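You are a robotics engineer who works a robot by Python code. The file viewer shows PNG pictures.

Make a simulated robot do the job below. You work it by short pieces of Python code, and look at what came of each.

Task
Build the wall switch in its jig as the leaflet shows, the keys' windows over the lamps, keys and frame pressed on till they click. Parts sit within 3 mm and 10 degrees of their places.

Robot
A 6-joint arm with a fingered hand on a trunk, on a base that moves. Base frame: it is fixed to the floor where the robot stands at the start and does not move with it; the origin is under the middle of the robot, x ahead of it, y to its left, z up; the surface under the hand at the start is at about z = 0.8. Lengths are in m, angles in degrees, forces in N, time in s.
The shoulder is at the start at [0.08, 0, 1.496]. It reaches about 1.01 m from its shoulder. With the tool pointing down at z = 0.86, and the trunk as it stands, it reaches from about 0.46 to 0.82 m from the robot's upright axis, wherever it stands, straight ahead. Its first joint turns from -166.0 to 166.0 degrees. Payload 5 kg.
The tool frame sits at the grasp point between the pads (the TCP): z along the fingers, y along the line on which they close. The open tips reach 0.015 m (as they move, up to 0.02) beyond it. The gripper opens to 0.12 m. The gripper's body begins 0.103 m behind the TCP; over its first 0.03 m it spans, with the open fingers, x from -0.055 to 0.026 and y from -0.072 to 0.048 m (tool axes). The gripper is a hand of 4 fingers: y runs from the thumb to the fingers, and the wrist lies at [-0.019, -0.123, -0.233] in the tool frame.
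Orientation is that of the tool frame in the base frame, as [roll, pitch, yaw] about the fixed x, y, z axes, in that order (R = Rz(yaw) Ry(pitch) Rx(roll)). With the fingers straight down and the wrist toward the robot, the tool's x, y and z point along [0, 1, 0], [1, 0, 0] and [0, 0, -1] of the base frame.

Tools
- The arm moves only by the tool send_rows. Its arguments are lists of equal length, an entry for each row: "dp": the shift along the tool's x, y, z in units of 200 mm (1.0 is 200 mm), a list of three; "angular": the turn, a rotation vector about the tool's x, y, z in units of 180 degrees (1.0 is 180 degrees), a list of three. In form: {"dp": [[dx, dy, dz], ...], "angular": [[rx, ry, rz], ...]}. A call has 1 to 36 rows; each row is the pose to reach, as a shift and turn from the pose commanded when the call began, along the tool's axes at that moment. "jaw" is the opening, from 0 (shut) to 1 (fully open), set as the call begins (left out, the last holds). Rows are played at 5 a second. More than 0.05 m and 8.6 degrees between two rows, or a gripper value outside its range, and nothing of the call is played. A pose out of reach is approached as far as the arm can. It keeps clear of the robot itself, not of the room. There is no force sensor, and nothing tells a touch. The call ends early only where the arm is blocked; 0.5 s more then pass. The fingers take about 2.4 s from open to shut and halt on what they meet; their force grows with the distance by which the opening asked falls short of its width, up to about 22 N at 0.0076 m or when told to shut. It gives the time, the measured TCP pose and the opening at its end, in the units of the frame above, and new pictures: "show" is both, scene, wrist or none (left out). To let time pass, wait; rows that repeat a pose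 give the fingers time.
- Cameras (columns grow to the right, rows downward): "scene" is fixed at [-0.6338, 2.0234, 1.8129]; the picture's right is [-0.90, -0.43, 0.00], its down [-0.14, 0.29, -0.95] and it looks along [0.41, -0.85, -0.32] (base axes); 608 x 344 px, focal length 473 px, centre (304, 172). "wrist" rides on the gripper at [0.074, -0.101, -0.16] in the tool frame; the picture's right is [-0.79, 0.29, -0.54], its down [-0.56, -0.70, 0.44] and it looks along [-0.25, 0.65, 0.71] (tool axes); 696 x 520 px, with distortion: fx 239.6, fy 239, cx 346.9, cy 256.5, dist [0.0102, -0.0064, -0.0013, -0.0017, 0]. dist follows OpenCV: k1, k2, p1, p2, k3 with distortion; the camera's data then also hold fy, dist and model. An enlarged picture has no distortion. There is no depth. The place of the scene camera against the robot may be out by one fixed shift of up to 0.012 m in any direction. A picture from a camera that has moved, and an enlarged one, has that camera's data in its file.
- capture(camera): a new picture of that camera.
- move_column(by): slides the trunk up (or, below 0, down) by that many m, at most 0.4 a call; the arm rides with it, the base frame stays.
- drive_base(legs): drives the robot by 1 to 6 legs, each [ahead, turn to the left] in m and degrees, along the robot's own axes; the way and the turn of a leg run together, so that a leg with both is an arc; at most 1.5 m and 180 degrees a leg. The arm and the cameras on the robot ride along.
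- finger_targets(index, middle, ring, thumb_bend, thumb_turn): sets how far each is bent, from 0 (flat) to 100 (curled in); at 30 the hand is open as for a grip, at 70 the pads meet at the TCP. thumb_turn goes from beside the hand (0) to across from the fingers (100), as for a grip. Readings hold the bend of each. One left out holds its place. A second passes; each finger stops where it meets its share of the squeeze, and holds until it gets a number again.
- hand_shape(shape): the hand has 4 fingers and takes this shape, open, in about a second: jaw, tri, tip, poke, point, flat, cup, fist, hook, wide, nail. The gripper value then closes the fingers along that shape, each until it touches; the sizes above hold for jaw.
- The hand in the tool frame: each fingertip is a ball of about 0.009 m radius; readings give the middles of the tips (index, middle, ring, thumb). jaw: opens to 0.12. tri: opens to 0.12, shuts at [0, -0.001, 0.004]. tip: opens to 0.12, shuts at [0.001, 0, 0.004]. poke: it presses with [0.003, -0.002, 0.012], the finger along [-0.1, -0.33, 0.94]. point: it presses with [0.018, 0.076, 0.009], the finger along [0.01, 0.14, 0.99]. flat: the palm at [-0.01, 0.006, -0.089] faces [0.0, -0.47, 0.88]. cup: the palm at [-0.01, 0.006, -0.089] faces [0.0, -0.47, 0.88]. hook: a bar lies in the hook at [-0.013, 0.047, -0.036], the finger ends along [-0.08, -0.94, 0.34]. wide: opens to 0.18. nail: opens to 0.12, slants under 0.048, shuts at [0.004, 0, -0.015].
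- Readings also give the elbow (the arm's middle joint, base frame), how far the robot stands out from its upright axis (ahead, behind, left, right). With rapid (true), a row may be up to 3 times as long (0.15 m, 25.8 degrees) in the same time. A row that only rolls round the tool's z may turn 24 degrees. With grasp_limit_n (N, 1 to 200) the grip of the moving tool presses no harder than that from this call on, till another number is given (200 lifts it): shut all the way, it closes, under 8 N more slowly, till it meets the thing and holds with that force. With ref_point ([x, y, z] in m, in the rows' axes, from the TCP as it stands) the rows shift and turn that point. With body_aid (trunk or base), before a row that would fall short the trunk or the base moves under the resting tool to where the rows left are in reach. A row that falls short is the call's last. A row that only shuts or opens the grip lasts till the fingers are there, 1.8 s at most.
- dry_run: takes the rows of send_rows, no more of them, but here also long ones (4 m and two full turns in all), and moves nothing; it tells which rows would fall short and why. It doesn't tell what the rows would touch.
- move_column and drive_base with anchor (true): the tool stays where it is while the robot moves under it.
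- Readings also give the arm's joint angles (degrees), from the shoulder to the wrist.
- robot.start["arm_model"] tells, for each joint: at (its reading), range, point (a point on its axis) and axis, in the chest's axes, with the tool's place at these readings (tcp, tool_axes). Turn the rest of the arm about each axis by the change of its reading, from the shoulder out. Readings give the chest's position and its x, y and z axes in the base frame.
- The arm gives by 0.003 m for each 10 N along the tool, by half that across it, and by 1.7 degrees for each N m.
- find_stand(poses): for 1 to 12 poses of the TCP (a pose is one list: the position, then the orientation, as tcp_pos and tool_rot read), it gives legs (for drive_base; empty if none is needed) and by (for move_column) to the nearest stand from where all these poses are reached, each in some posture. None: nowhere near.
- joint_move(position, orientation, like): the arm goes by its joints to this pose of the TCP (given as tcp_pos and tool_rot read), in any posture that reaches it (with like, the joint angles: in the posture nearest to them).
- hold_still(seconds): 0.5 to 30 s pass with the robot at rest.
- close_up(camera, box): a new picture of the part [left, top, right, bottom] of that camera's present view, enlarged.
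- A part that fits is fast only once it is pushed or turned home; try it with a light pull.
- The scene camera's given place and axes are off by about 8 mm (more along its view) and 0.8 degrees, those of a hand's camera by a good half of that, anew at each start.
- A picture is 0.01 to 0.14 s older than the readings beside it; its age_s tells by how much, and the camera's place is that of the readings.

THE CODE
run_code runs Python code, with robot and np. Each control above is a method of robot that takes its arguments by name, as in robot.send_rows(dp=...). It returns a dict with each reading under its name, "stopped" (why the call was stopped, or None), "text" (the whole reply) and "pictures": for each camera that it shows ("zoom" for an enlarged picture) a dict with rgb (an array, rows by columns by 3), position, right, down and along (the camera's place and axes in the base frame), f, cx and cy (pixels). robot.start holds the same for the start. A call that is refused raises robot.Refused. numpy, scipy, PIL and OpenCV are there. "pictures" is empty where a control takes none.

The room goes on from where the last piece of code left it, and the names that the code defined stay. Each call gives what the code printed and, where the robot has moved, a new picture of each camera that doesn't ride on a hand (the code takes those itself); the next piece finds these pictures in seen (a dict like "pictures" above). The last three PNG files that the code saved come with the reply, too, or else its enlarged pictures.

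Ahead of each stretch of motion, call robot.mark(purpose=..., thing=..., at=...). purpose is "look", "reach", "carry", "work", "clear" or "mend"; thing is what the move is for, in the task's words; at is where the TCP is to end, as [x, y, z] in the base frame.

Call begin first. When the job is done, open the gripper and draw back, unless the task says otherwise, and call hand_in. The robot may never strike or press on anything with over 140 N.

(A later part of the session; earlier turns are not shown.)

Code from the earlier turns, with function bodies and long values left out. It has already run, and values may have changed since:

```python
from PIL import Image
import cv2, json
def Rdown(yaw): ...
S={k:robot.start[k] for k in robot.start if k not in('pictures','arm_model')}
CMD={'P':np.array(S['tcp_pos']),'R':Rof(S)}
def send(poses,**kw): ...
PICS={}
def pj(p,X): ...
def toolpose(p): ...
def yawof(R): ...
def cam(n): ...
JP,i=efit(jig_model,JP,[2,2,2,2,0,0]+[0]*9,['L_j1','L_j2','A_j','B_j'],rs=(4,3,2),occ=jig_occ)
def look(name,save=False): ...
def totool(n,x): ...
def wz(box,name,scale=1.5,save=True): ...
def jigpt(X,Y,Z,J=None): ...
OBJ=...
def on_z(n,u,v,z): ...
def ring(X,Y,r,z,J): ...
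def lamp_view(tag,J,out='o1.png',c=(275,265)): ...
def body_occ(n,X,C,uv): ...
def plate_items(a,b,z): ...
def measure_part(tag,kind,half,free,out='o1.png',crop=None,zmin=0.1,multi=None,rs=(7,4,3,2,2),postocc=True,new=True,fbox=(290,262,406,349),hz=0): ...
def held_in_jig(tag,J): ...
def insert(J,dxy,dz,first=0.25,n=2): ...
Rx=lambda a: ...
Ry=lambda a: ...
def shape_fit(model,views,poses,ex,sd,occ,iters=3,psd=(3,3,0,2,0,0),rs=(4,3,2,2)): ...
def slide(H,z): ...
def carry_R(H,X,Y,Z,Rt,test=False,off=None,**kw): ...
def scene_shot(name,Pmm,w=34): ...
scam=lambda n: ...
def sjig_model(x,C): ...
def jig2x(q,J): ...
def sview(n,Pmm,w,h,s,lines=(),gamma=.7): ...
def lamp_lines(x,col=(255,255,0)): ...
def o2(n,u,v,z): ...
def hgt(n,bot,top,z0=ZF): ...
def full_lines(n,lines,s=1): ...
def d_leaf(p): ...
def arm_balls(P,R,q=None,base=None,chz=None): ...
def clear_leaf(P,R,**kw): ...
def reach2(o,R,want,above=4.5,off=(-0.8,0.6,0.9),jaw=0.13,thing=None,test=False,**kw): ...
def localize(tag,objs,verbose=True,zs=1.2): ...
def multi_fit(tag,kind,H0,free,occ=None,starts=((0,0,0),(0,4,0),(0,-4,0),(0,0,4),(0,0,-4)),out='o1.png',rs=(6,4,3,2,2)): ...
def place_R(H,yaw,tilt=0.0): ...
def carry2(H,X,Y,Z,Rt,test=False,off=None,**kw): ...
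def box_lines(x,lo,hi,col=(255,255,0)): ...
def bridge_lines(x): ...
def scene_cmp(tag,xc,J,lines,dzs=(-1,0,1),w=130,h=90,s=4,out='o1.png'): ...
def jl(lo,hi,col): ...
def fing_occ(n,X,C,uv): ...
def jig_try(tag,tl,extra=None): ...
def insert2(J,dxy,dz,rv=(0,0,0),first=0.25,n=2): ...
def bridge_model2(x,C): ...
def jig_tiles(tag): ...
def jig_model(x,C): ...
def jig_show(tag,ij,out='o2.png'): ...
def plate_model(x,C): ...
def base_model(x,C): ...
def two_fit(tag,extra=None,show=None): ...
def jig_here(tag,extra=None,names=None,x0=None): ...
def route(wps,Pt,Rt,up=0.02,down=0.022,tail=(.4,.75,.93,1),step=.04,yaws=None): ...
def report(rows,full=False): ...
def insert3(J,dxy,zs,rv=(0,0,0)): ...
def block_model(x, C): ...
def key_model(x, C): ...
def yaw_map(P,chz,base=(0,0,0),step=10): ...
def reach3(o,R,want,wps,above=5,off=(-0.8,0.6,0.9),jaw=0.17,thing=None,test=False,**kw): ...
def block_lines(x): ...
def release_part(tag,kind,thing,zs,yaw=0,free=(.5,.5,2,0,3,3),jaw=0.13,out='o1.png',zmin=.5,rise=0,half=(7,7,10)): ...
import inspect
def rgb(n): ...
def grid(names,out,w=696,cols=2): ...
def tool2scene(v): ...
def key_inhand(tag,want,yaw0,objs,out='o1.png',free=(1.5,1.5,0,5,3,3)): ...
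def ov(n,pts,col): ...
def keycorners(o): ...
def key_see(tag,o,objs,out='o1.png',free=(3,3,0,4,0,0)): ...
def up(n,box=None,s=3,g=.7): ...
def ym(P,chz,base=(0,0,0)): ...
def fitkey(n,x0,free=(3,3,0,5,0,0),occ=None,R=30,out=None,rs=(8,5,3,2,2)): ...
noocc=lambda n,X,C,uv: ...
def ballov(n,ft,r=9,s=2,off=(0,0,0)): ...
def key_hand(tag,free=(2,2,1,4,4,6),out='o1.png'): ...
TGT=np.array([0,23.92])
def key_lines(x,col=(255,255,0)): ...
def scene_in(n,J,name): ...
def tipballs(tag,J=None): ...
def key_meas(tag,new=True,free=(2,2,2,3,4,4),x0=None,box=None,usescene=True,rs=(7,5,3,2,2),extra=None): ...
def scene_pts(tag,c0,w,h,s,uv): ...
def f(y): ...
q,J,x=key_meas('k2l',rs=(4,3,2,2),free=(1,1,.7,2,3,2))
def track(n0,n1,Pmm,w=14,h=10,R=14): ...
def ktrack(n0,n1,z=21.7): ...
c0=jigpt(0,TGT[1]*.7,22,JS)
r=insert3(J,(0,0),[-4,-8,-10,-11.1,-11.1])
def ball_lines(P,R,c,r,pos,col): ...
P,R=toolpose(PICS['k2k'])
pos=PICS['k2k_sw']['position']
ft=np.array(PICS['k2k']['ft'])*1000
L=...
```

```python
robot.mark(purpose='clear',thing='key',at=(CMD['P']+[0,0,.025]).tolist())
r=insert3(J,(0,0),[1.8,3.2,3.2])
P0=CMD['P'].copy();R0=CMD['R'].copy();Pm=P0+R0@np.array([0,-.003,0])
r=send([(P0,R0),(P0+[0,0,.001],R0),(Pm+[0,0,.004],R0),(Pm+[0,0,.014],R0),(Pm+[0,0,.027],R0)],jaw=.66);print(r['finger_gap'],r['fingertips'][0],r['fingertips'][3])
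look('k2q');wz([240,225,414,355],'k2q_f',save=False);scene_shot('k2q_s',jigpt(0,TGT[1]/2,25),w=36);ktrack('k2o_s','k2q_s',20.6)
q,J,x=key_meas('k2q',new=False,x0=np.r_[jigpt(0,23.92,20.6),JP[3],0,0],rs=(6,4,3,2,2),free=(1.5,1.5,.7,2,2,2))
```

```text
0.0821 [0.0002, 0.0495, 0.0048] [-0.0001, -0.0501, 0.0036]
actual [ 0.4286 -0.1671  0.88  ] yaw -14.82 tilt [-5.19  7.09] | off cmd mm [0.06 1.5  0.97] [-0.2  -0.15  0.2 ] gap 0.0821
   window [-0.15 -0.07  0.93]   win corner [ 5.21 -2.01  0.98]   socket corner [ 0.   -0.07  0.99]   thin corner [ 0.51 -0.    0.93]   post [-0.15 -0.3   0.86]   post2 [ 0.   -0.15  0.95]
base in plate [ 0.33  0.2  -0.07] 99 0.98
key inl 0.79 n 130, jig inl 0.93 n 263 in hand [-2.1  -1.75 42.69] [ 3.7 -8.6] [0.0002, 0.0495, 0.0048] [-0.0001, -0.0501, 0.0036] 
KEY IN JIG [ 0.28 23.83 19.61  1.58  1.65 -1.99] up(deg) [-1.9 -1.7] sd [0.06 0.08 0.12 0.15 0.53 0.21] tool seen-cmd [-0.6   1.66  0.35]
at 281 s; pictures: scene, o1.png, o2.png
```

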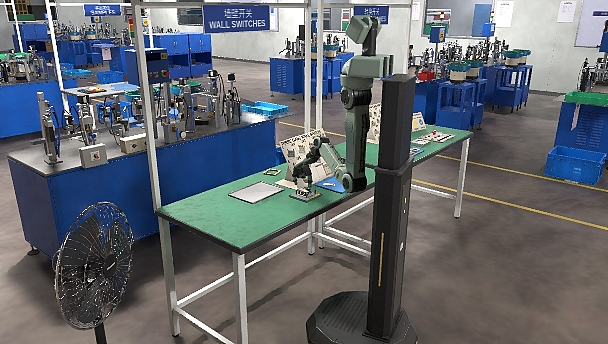

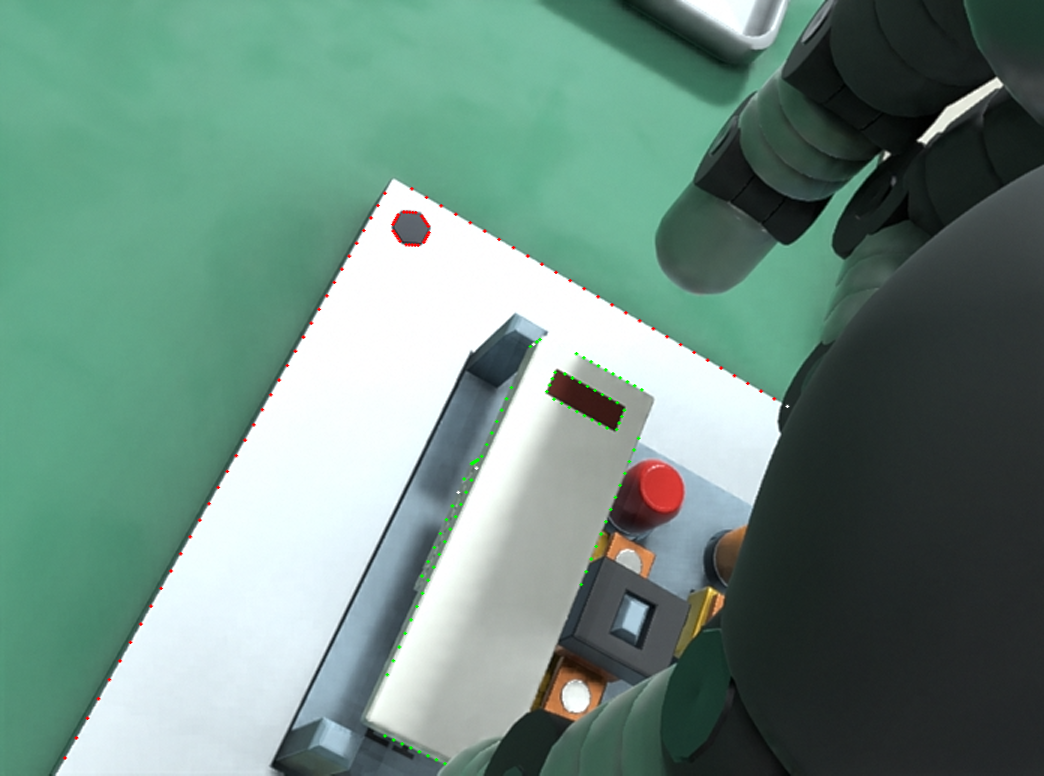

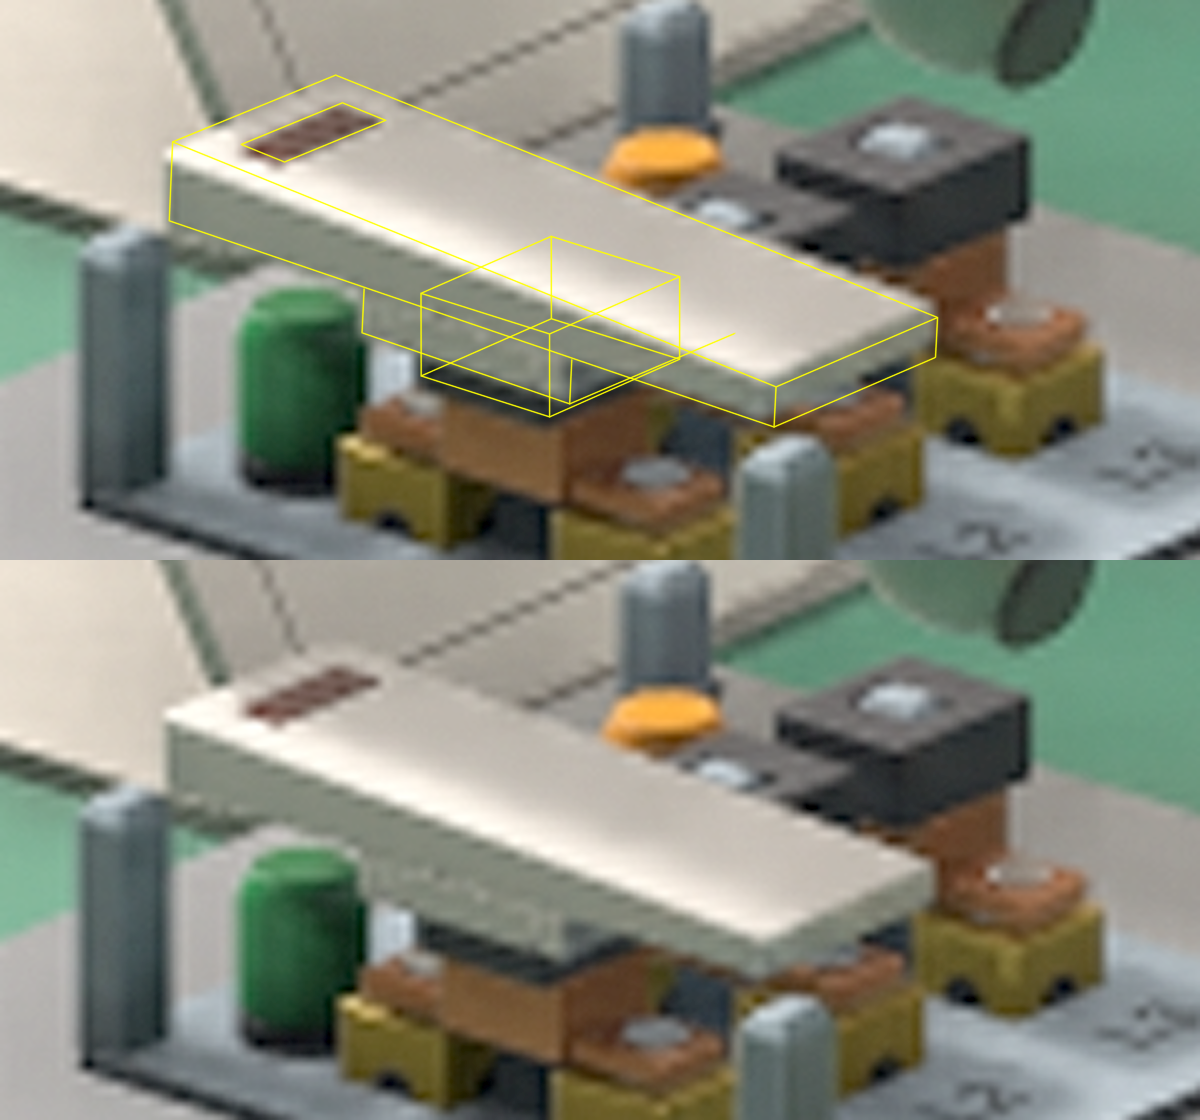

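```python
q,J,x=key_meas('k2q',new=False,x0=np.r_[jigpt(0,23.92,19.9,J),J[3],0,0],rs=(3,2,2,2),free=(1,1,.5,1,1,1))
wz([290,275,348,319],'k2q_a',save=False);wz([280,320,338,364],'k2q_b',save=False)
def ovl(n,lines,s=1,g=1):
    p=PICS[n];im=up(n,s=s,g=g).copy()
    for L,col in lines:
        uv=(pj(p,L)+.5)*s-.5;cv2.polylines(im,[np.round(uv*16).astype(np.int32)],False,col,1,cv2.LINE_AA,4)
    return im
nom=np.r_[jigpt(0,23.92,19.9,J),J[3],0,0];L=key_lines(nom,(255,0,0))
Image.fromarray(np.hstack([ovl('k2q_a',L,g=2),ovl('k2q_b',L,g=2)])).save('o1.png')
```

```text
base in plate [ 0.33  0.2  -0.07] 99 0.98
key inl 0.71 n 133, jig inl 0.93 n 263 in hand [-1.94 -2.24 41.84] [ 4.9 -7.3] [0.0002, 0.0495, 0.0048] [-0.0001, -0.0501, 0.0036] 
KEY IN JIG [-0.1  23.91 20.52  1.15  0.51 -0.65] up(deg) [-0.6 -0.5] sd [0.05 0.08 0.12 0.14 0.52 0.19] tool seen-cmd [-0.6   1.66  0.35]
at 281 s; pictures: o2.png, o1.png
```

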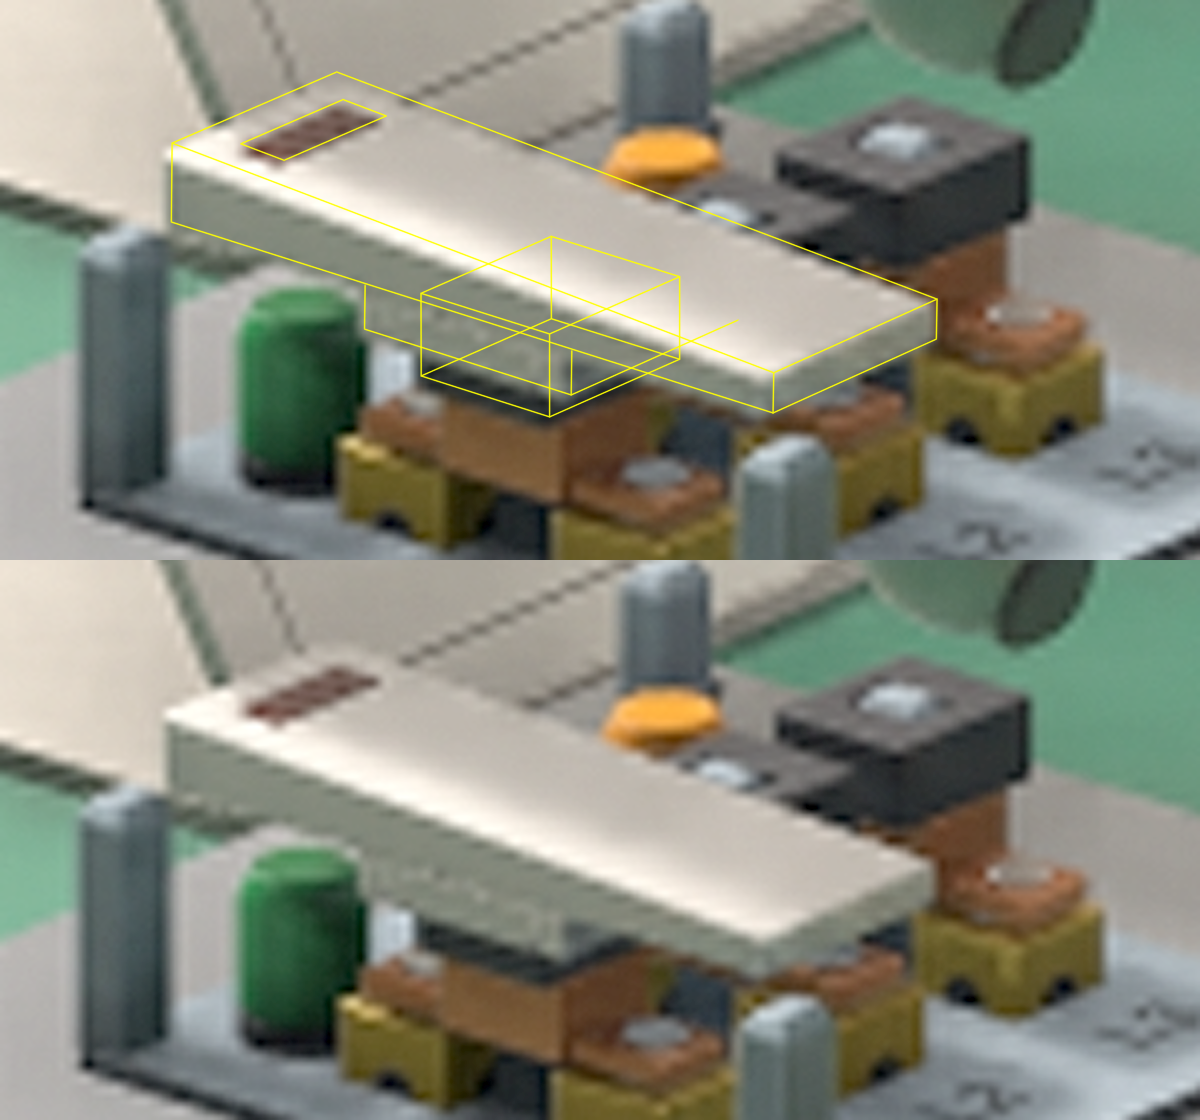

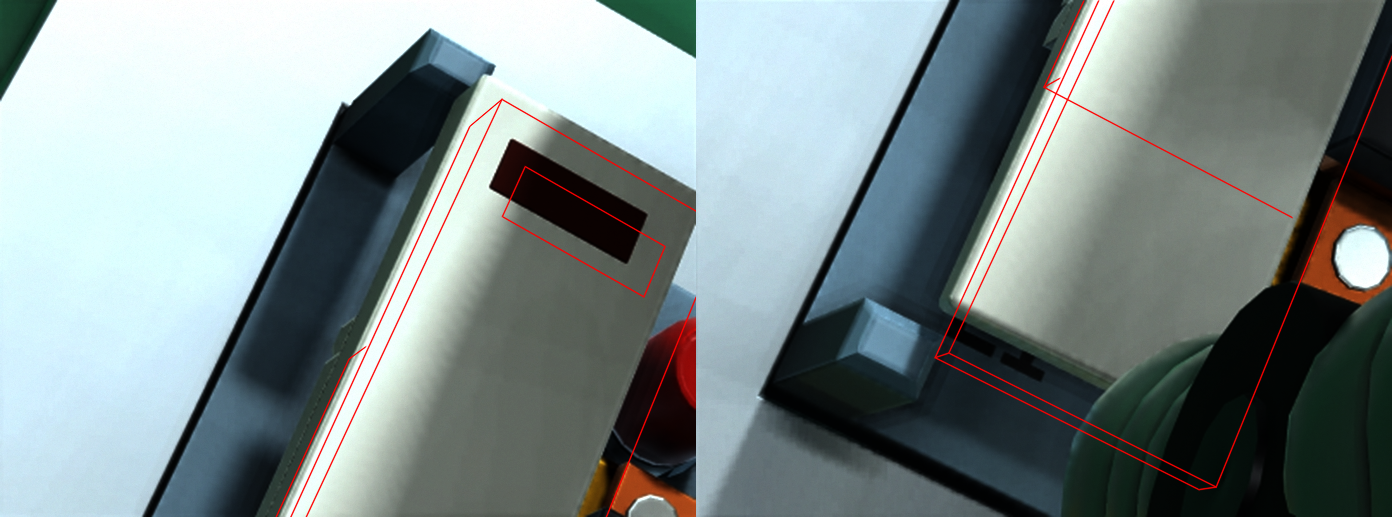

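```python
look('k2r');wz([240,225,414,355],'k2r_f',save=False);scene_shot('k2r_s',jigpt(0,TGT[1]/2,25),w=36);wz([290,275,348,319],'k2r_a',save=False);wz([280,320,338,364],'k2r_b',save=False)
q,J,x=key_meas('k2r',new=False,x0=np.r_[jigpt(0,23.92,20.2),JP[3],0,0],rs=(9,6,4,3,2,2),free=(2,2,.4,1,1,1))
nom=np.r_[jigpt(0,23.92,19.9,J),J[3],0,0];L=key_lines(nom,(255,0,0))
Image.fromarray(np.hstack([ovl('k2r_a',L,g=2),ovl('k2r_b',L,g=2)])).save('o3.png')
```

```text
actual [ 0.4286 -0.1671  0.88  ] yaw -14.82 tilt [-5.19  7.09] | off cmd mm [0.06 1.5  0.97] [-0.2  -0.15  0.2 ] gap 0.0821
base in plate [ 0.33  0.2  -0.07] 99 0.99
key inl 0.65 n 138, jig inl 0.93 n 263 in hand [-2.49 -1.55 42.97] [ 5.9 -8.8] [0.0002, 0.0495, 0.0048] [-0.0001, -0.0501, 0.0036] 
KEY IN JIG [ 0.44 23.46 19.28  1.25 -0.49 -2.16] up(deg) [-2.2  0.4] sd [0.06 0.09 0.13 0.15 0.55 0.23] tool seen-cmd [-0.6   1.66  0.36]
at 281 s; pictures: o1.png, o2.png, o3.png
```

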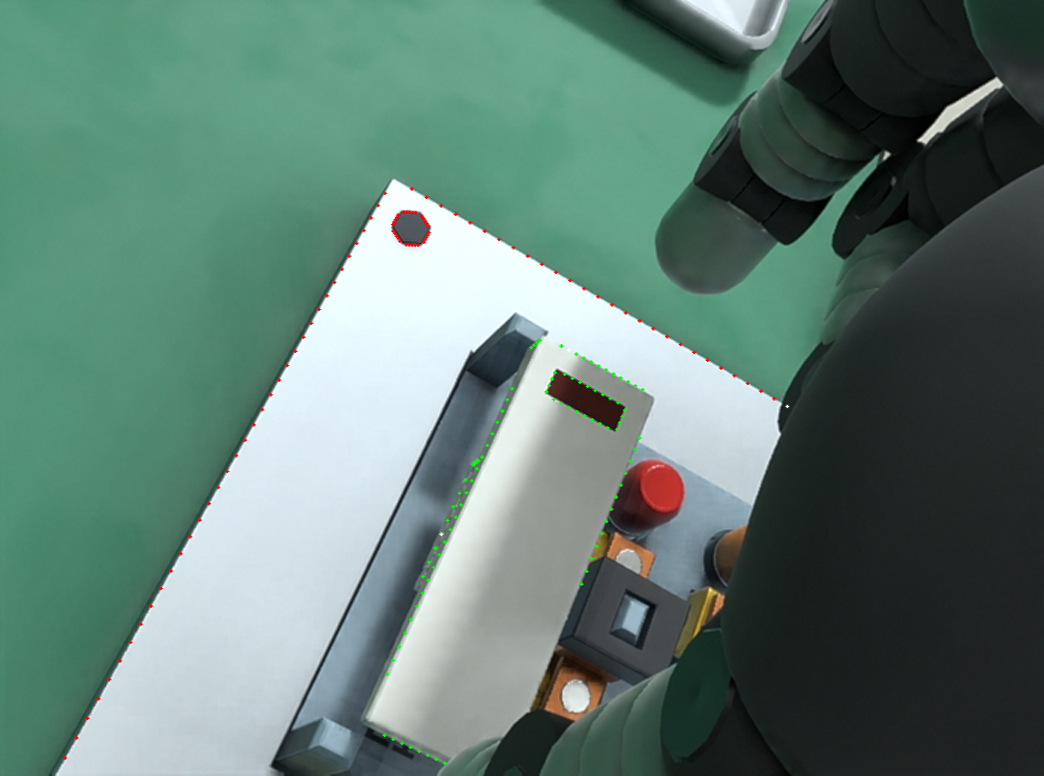

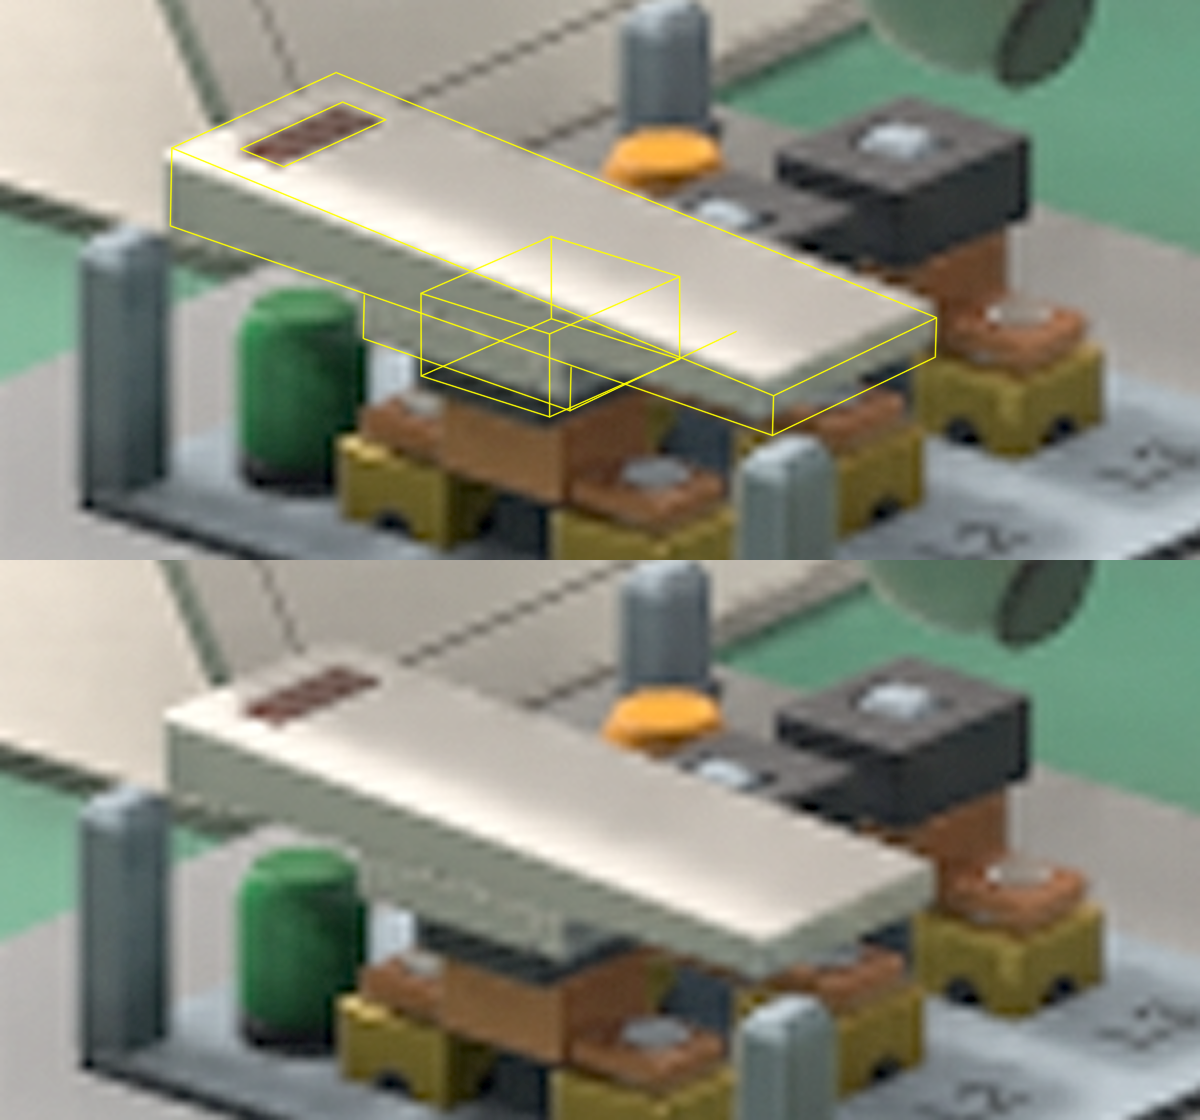

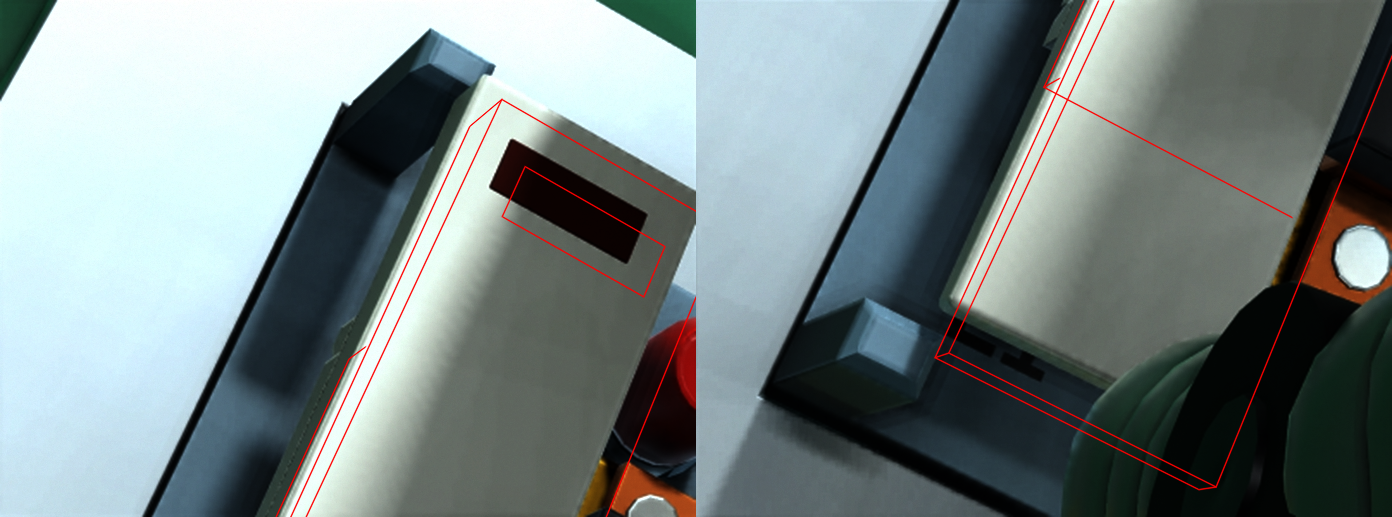

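```python
print({n:(round(PICS[n]['f']),round(PICS[n]['cx'],1),round(PICS[n]['cy'],1),rgb(n).shape) for n in('k2r_f','k2r_a','k2r_b','k2r_j')})
print(x[:6],nom)
L=key_lines(x[:6],(0,255,0))+key_lines(nom,(255,0,0))
a=ovl('k2r_f',L,s=3,g=2)[600:1117,700:1396];Image.fromarray(np.hstack([ovl('k2r_a',L,g=2),a])).save('o3.png')
```

```text
{'k2r_f': (951, 425.9, 125.0, (517, 696, 3)), 'k2r_a': (2806, 673.7, -217.4, (517, 696, 3)), 'k2r_b': (2806, 790.6, -744.9, (517, 696, 3)), 'k2r_j': (1420, 411.8, 68.0, (517, 696, 3))}
[ 422.5716 -163.7637  837.4592  -13.3086   -0.4481   -1.9832] [ 422.2647 -163.2063  838.0809  -14.5583    0.        0.    ]
at 281 s; pictures: o3.png
```

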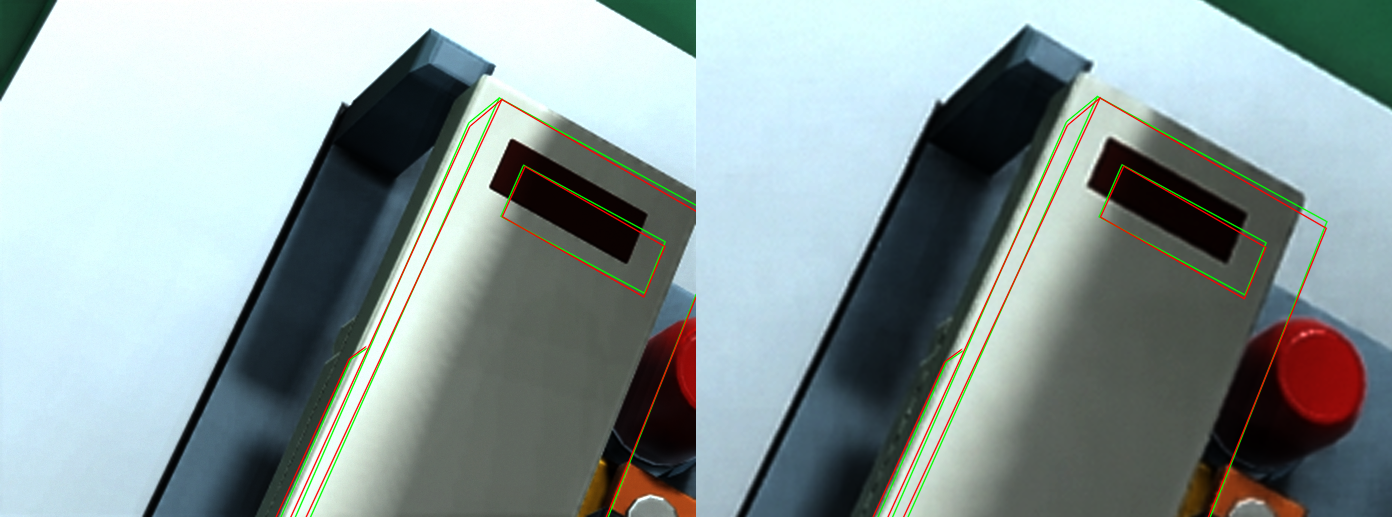

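```python
camf2=lambda n: PICS[n] if n.endswith('_sw') else cam(n)
src=inspect.getsource(key_meas).replace("occ=oc,rs=rs,verbose=False)","occ=oc,rs=rs,verbose=False,camf=camf2)"); exec(src)
def ovl(n,lines,s=1,g=1):
    p=camf2(n);im=up(n,s=s,g=g).copy()
    for L,col in lines:
        uv=(pj(p,L)+.5)*s-.5;cv2.polylines(im,[np.round(uv*16).astype(np.int32)],False,col,1,cv2.LINE_AA,4)
    return im
q,J,x=key_meas('k2r',new=False,x0=np.r_[jigpt(0,23.92,20.2),JP[3],0,0],rs=(7,4,3,2,2),free=(2,2,1,2,2,2))
P,R=toolpose(PICS['k2k']);ft=np.array(PICS['k2k']['ft'])*1000;pos=cam('k2k_f')['position']
a=ovl('k2k_f',[ball_lines(P,R,ft[k],9,pos,(255,0,0)) for k in(0,3)],s=1.5)
Image.fromarray(a).save('o3.png')
```

```text
base in plate [ 0.33  0.2  -0.07] 99 0.99
key inl 0.81 n 218, jig inl 0.93 n 263 in hand [-2.28 -1.69 42.54] [ 5.6 -7.3] [0.0002, 0.0495, 0.0048] [-0.0001, -0.0501, 0.0036] 
KEY IN JIG [ 0.35 23.63 19.74  1.08 -0.2  -0.6 ] up(deg) [-0.6  0.2] sd [0.05 0.06 0.05 0.13 0.28 0.11] tool seen-cmd [-0.6   1.66  0.36]
at 281 s; pictures: o1.png, o2.png, o3.png
```

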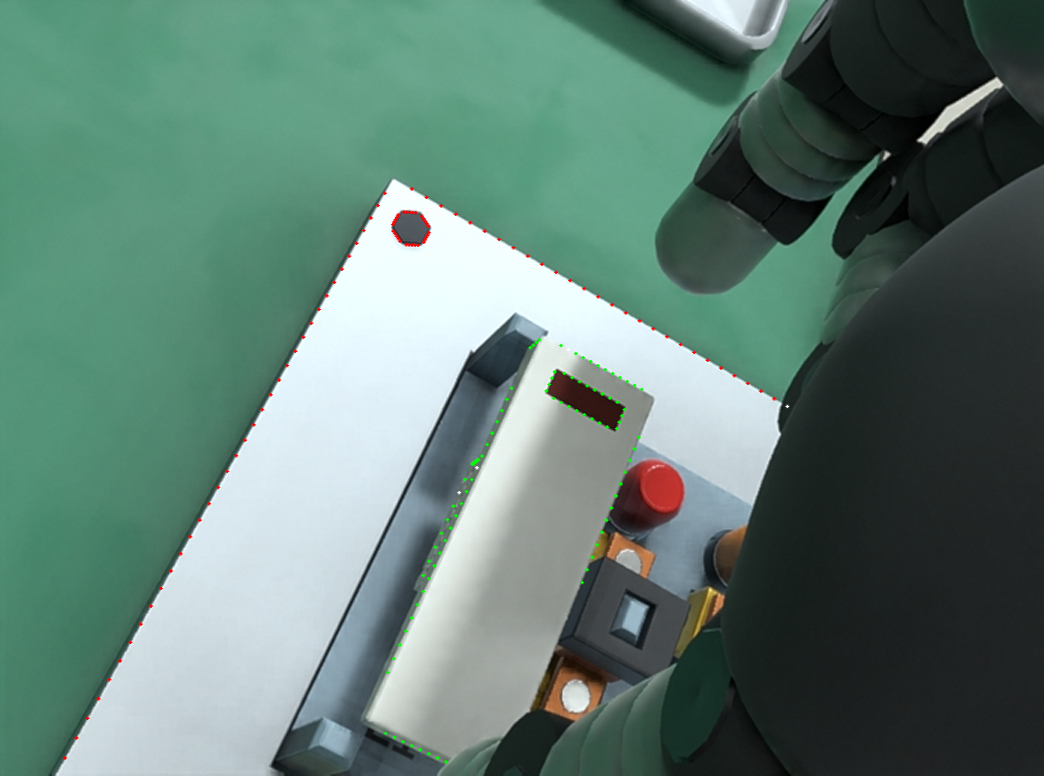

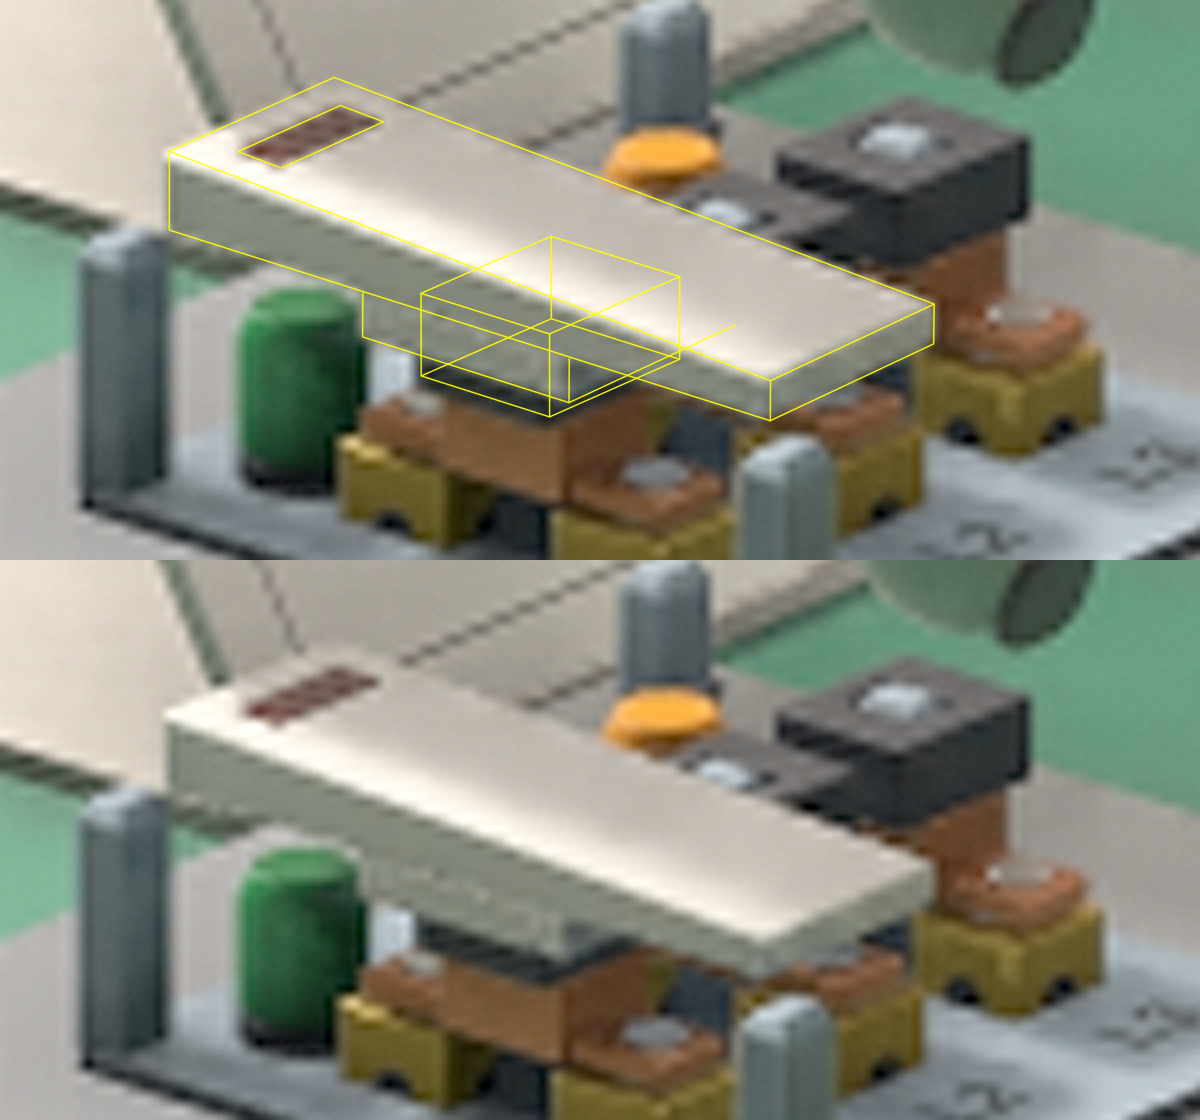

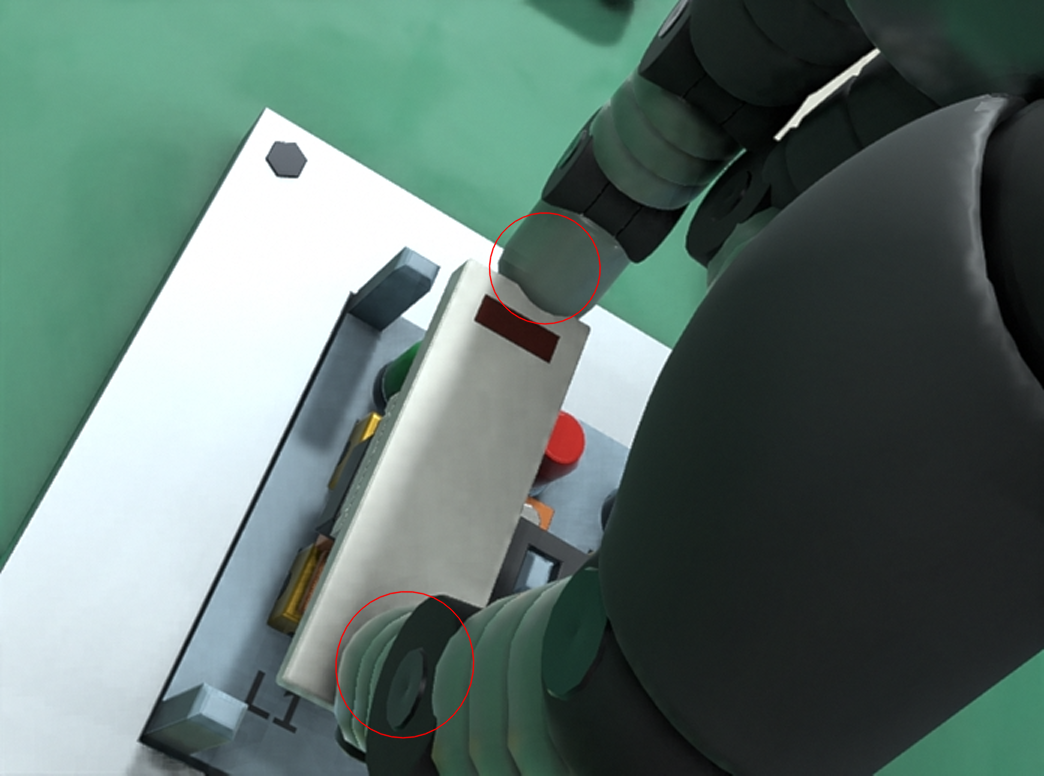

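```python
KSEAT={'L1':q.copy()};ONTRAY=['K1','K3']
RK=Rdown(15.5)@Rx(-1.5);wantW=np.array([-16.2,-1.5,13.0])
reach3('K3',RK,wantW,[(.405,-.23,.885),(.335,-.42,.868)],above=7,off=(-2.3,2.5,2.5),jaw=.3,thing='key',test=True,up=0,down=.02)
```

```text
[[   0.42    -0.191    0.882  -12.925   42.      -6.     122.      18.     -90.     -22.       0.      73.       1.     944.   ]
 [   0.404   -0.233    0.885   -9.153   49.      -4.     120.      23.     -93.     -33.       0.      72.       1.     944.   ]
 [   0.388   -0.275    0.884   -5.359   56.      -0.     115.      27.     -95.     -42.       0.      77.       1.     946.   ]
 [   0.373   -0.317    0.881   -1.559   62.       4.     110.      31.     -97.     -51.       0.      81.       1.     949.   ]
 [   0.357   -0.359    0.876    2.251   67.       8.     103.      34.     -98.     -60.       0.      85.       1.     956.   ]
 [   0.342   -0.401    0.871    6.072   72.      13.      96.      36.     -99.     -68.       0.      88.       1.     965.   ]
 [   0.327   -0.442    0.864    9.909   75.      18.      86.      37.    -100.     -76.       0.      91.       1.     979.   ]
 [   0.312   -0.482    0.851   13.762   78.      24.      75.      38.     -98.     -86.       0.      89.       4.     998.   ]
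 [   0.306   -0.501    0.844   15.5     79.      27.      68.      39.     -97.     -90.       0.      88.       4.    1010.   ]
 [   0.306   -0.501    0.836   15.5     79.      27.      67.      39.     -96.     -91.       0.      83.       4.    1010.   ]
 [   0.306   -0.501    0.829   15.5     79.      28.      66.      39.     -95.     -92.       0.      80.       4.    1009.   ]
 [   0.306   -0.501    0.826   15.5     79.      28.      65.      39.     -95.     -92.       0.      78.       4.    1006.   ]
 [   0.306   -0.501    0.824   15.5     79.      28.      65.      39.     -95.     -92.       0.      77.       4.    1005.   ]]
rows 13 min leaflet 72.0 max ik err 0.0 q2 min -6.0 q6 min -100.0 low arm 944.0
every row is in reach
fingertips at the last pose, as now bent (base frame): [[0.352, -0.487, 0.822], [0.303, -0.511, 0.881], [0.305, -0.534, 0.891], [0.257, -0.513, 0.821]]
at 281 s; pictures: scene
```

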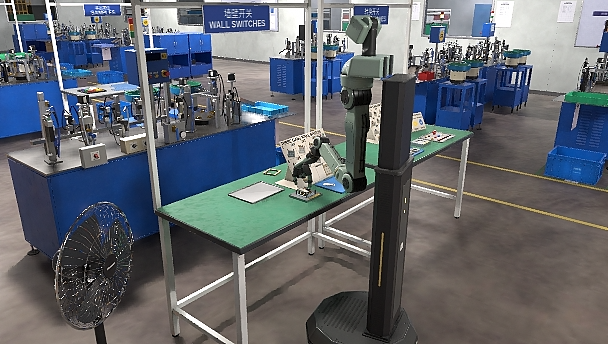

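```python
r=reach3('K3',RK,wantW,[(.405,-.23,.885),(.335,-.42,.868)],above=8,off=(-2.3,2.5,2.5),jaw=.3,thing='key',up=0,down=.02)
KB3=[268,250,414,359]
look('k3a');d=localize('k3a',['K1']);wz(KB3,'k3a_f',save=False);Image.fromarray(up('k3a',s=1.5,g=1)).save('o2.png')
x,i=fitkey('k3a_f',np.r_[OBJ['K3'][:3]-d,OBJ['K3'][3],0,0],free=(3,3,0,4,0,0),out='o1.png');print(i['n'],i['inl'],(x[:4]-OBJ['K3']).round(2),totool('k3a_f',x)[0],x[3]-yawof(PICS['k3a']['Rt']),S['fingertips'])
x2,i2=fitkey('k3a_f',x,free=(3,3,3,4,0,0),R=0);print((x2[:4]-OBJ['K3']).round(2),totool('k3a_f',x2)[0],i2['sd'][:6].round(2))
```

```text
rows 13 min leaflet 72.0 max ik err 0.0 q2 min -6.0 q6 min -100.0 low arm 944.0
actual [ 0.3053 -0.4977  0.8281] yaw 15.38 tilt [1.44 0.41] | off cmd mm [-0.46  2.88  2.82] [ 0.01  0.01 -0.12] gap 0.0382
localize [('K1', [-1.19, -3.53])] d [0.92 3.33 0.25] sd [0.88 0.53 0.79] seen-cmd [0.46 6.21 3.06]
57 1.0 [-0.76 -2.91 -0.25  0.15] [-18.6877  -5.0707  21.47  ] 90.27083981148611 [[-0.0001, 0.027, 0.005], [-0.0112, -0.0038, -0.0562], [-0.0324, -0.0079, -0.0648], [0.0002, -0.028, 0.0034]]
[-1.43 -2.76  0.65  0.05] [-18.3681  -5.653   20.5581] [0.4  0.09 0.54 0.2  0.   0.  ]
at 284 s; pictures: scene, o2.png, o1.png
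```

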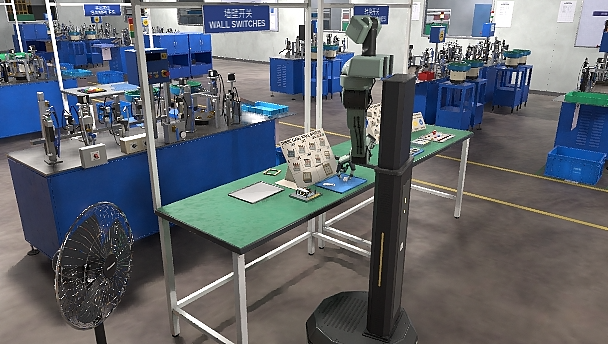

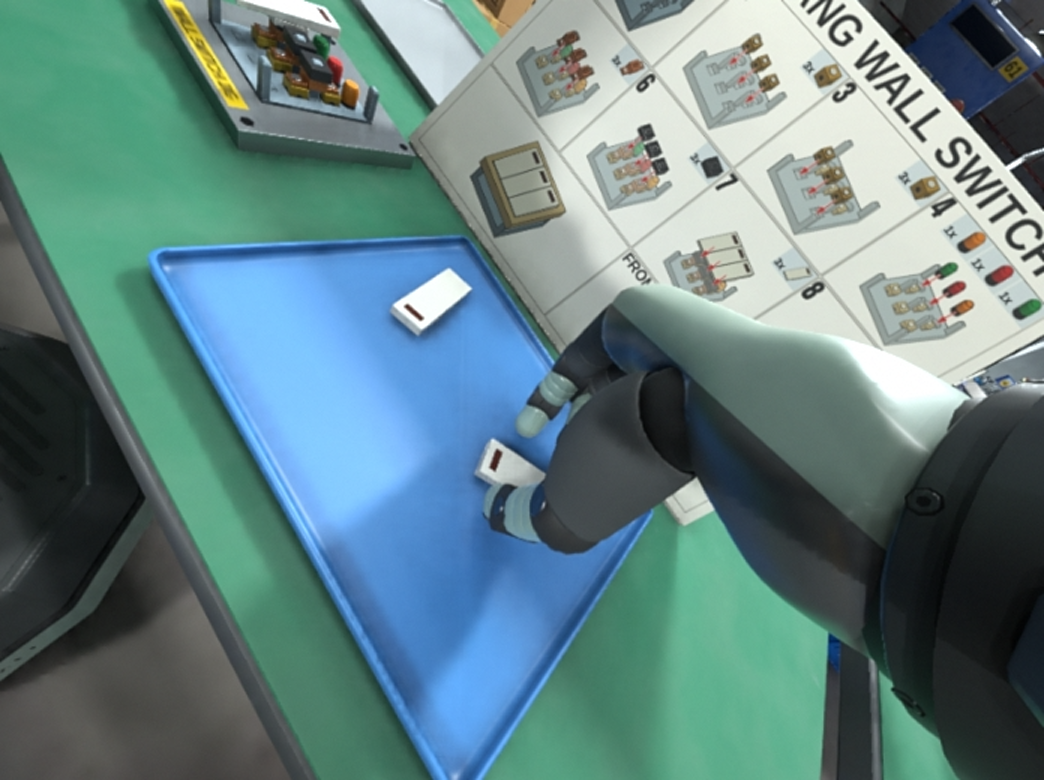

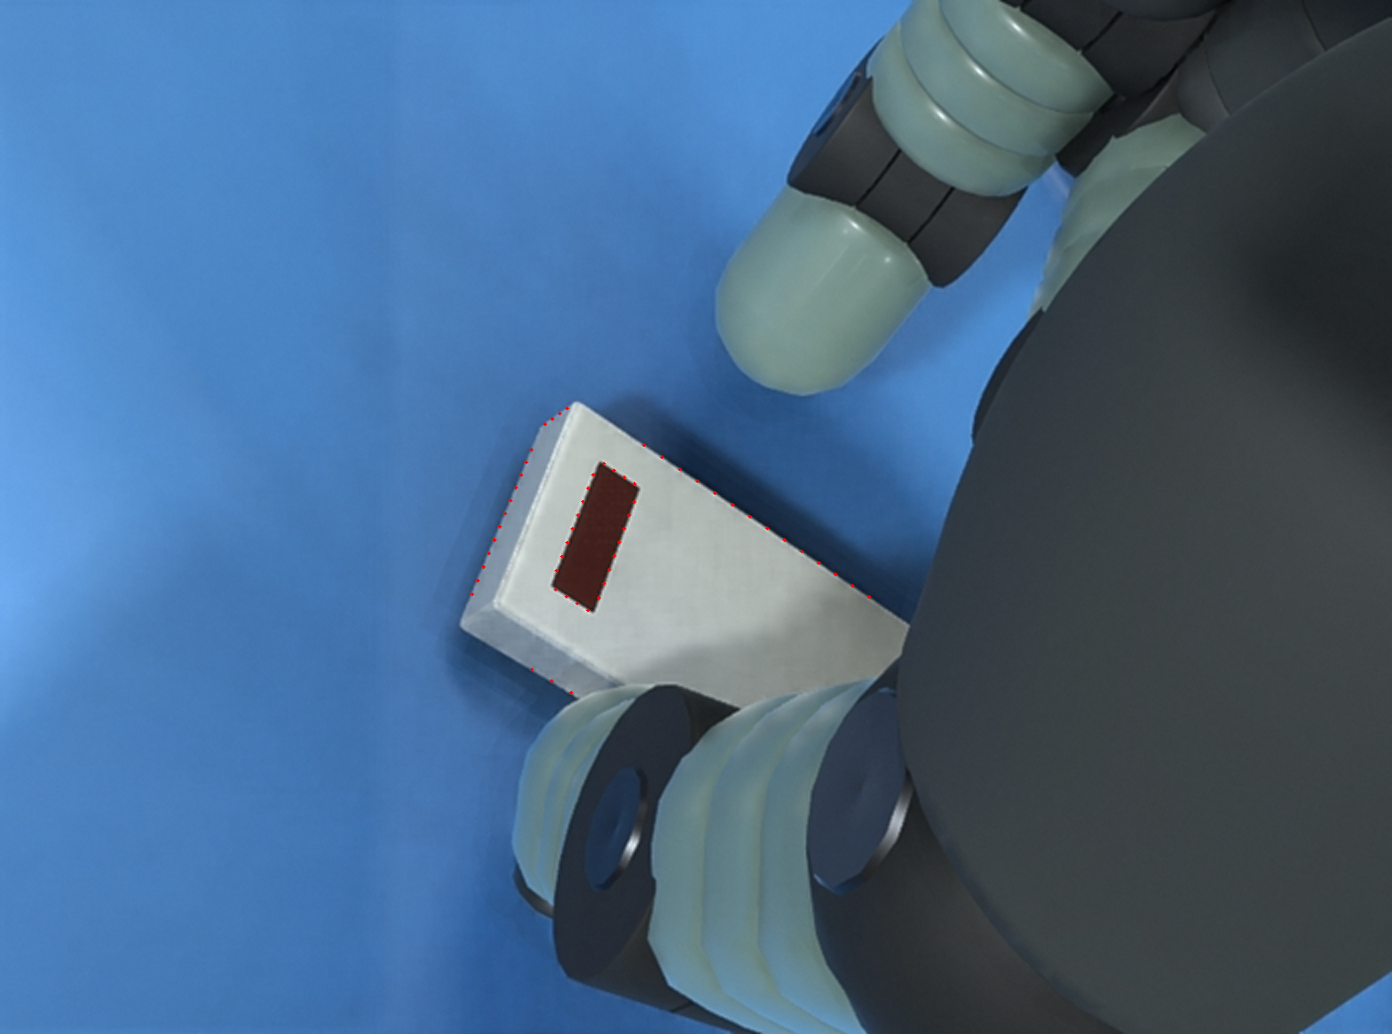

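```python
hk=np.array([-18.6,-5.3,21.2]);wantW=np.array([-16.2,-2.0,12.8]);Pg=CMD['P']+CMD['R']@(hk-wantW)/1000
robot.mark(purpose='reach',thing='key',at=Pg.tolist())
P0=CMD['P'].copy();R0=CMD['R'];r=send([(Pg+[0,0,.005],R0),(Pg+[0,0,.001],R0),(Pg,R0),(Pg,R0)]);print('down',((r['tcp_pos']-CMD['P'])*1000).round(1),r['fingertips'][0],r['fingertips'][3])
look('k3b');wz(KB3,'k3b_f',save=False);xk=x
x,i=fitkey('k3b_f',xk,free=(3,3,0,4,0,0),out='o1.png');print(i['n'],i['inl'],totool('k3b_f',x)[0])
x2,i2=fitkey('k3b_f',x,free=(3,3,3,4,0,0),R=0);print(totool('k3b_f',x2)[0])
c0=np.array([303,-498,820.]);scene_shot('k3b_s',c0,w=26);Image.fromarray(sview('k3b_s',c0,300,180,4,[])).save('o2.png')
```

```text
down [-0.9  0.7  3.5] [-0.0001, 0.027, 0.005] [0.0002, -0.028, 0.0034]
actual [ 0.3025 -0.5023  0.8206] yaw 15.37 tilt [1.28 0.42] | off cmd mm [-0.98  1.42  3.86] [ 0.02  0.17 -0.13] gap 0.0383
60 0.9833333333333333 [-16.201   -1.1686  14.1137]
[-15.6697  -2.1889  12.622 ]
at 285 s; pictures: scene, o1.png, o2.png
```

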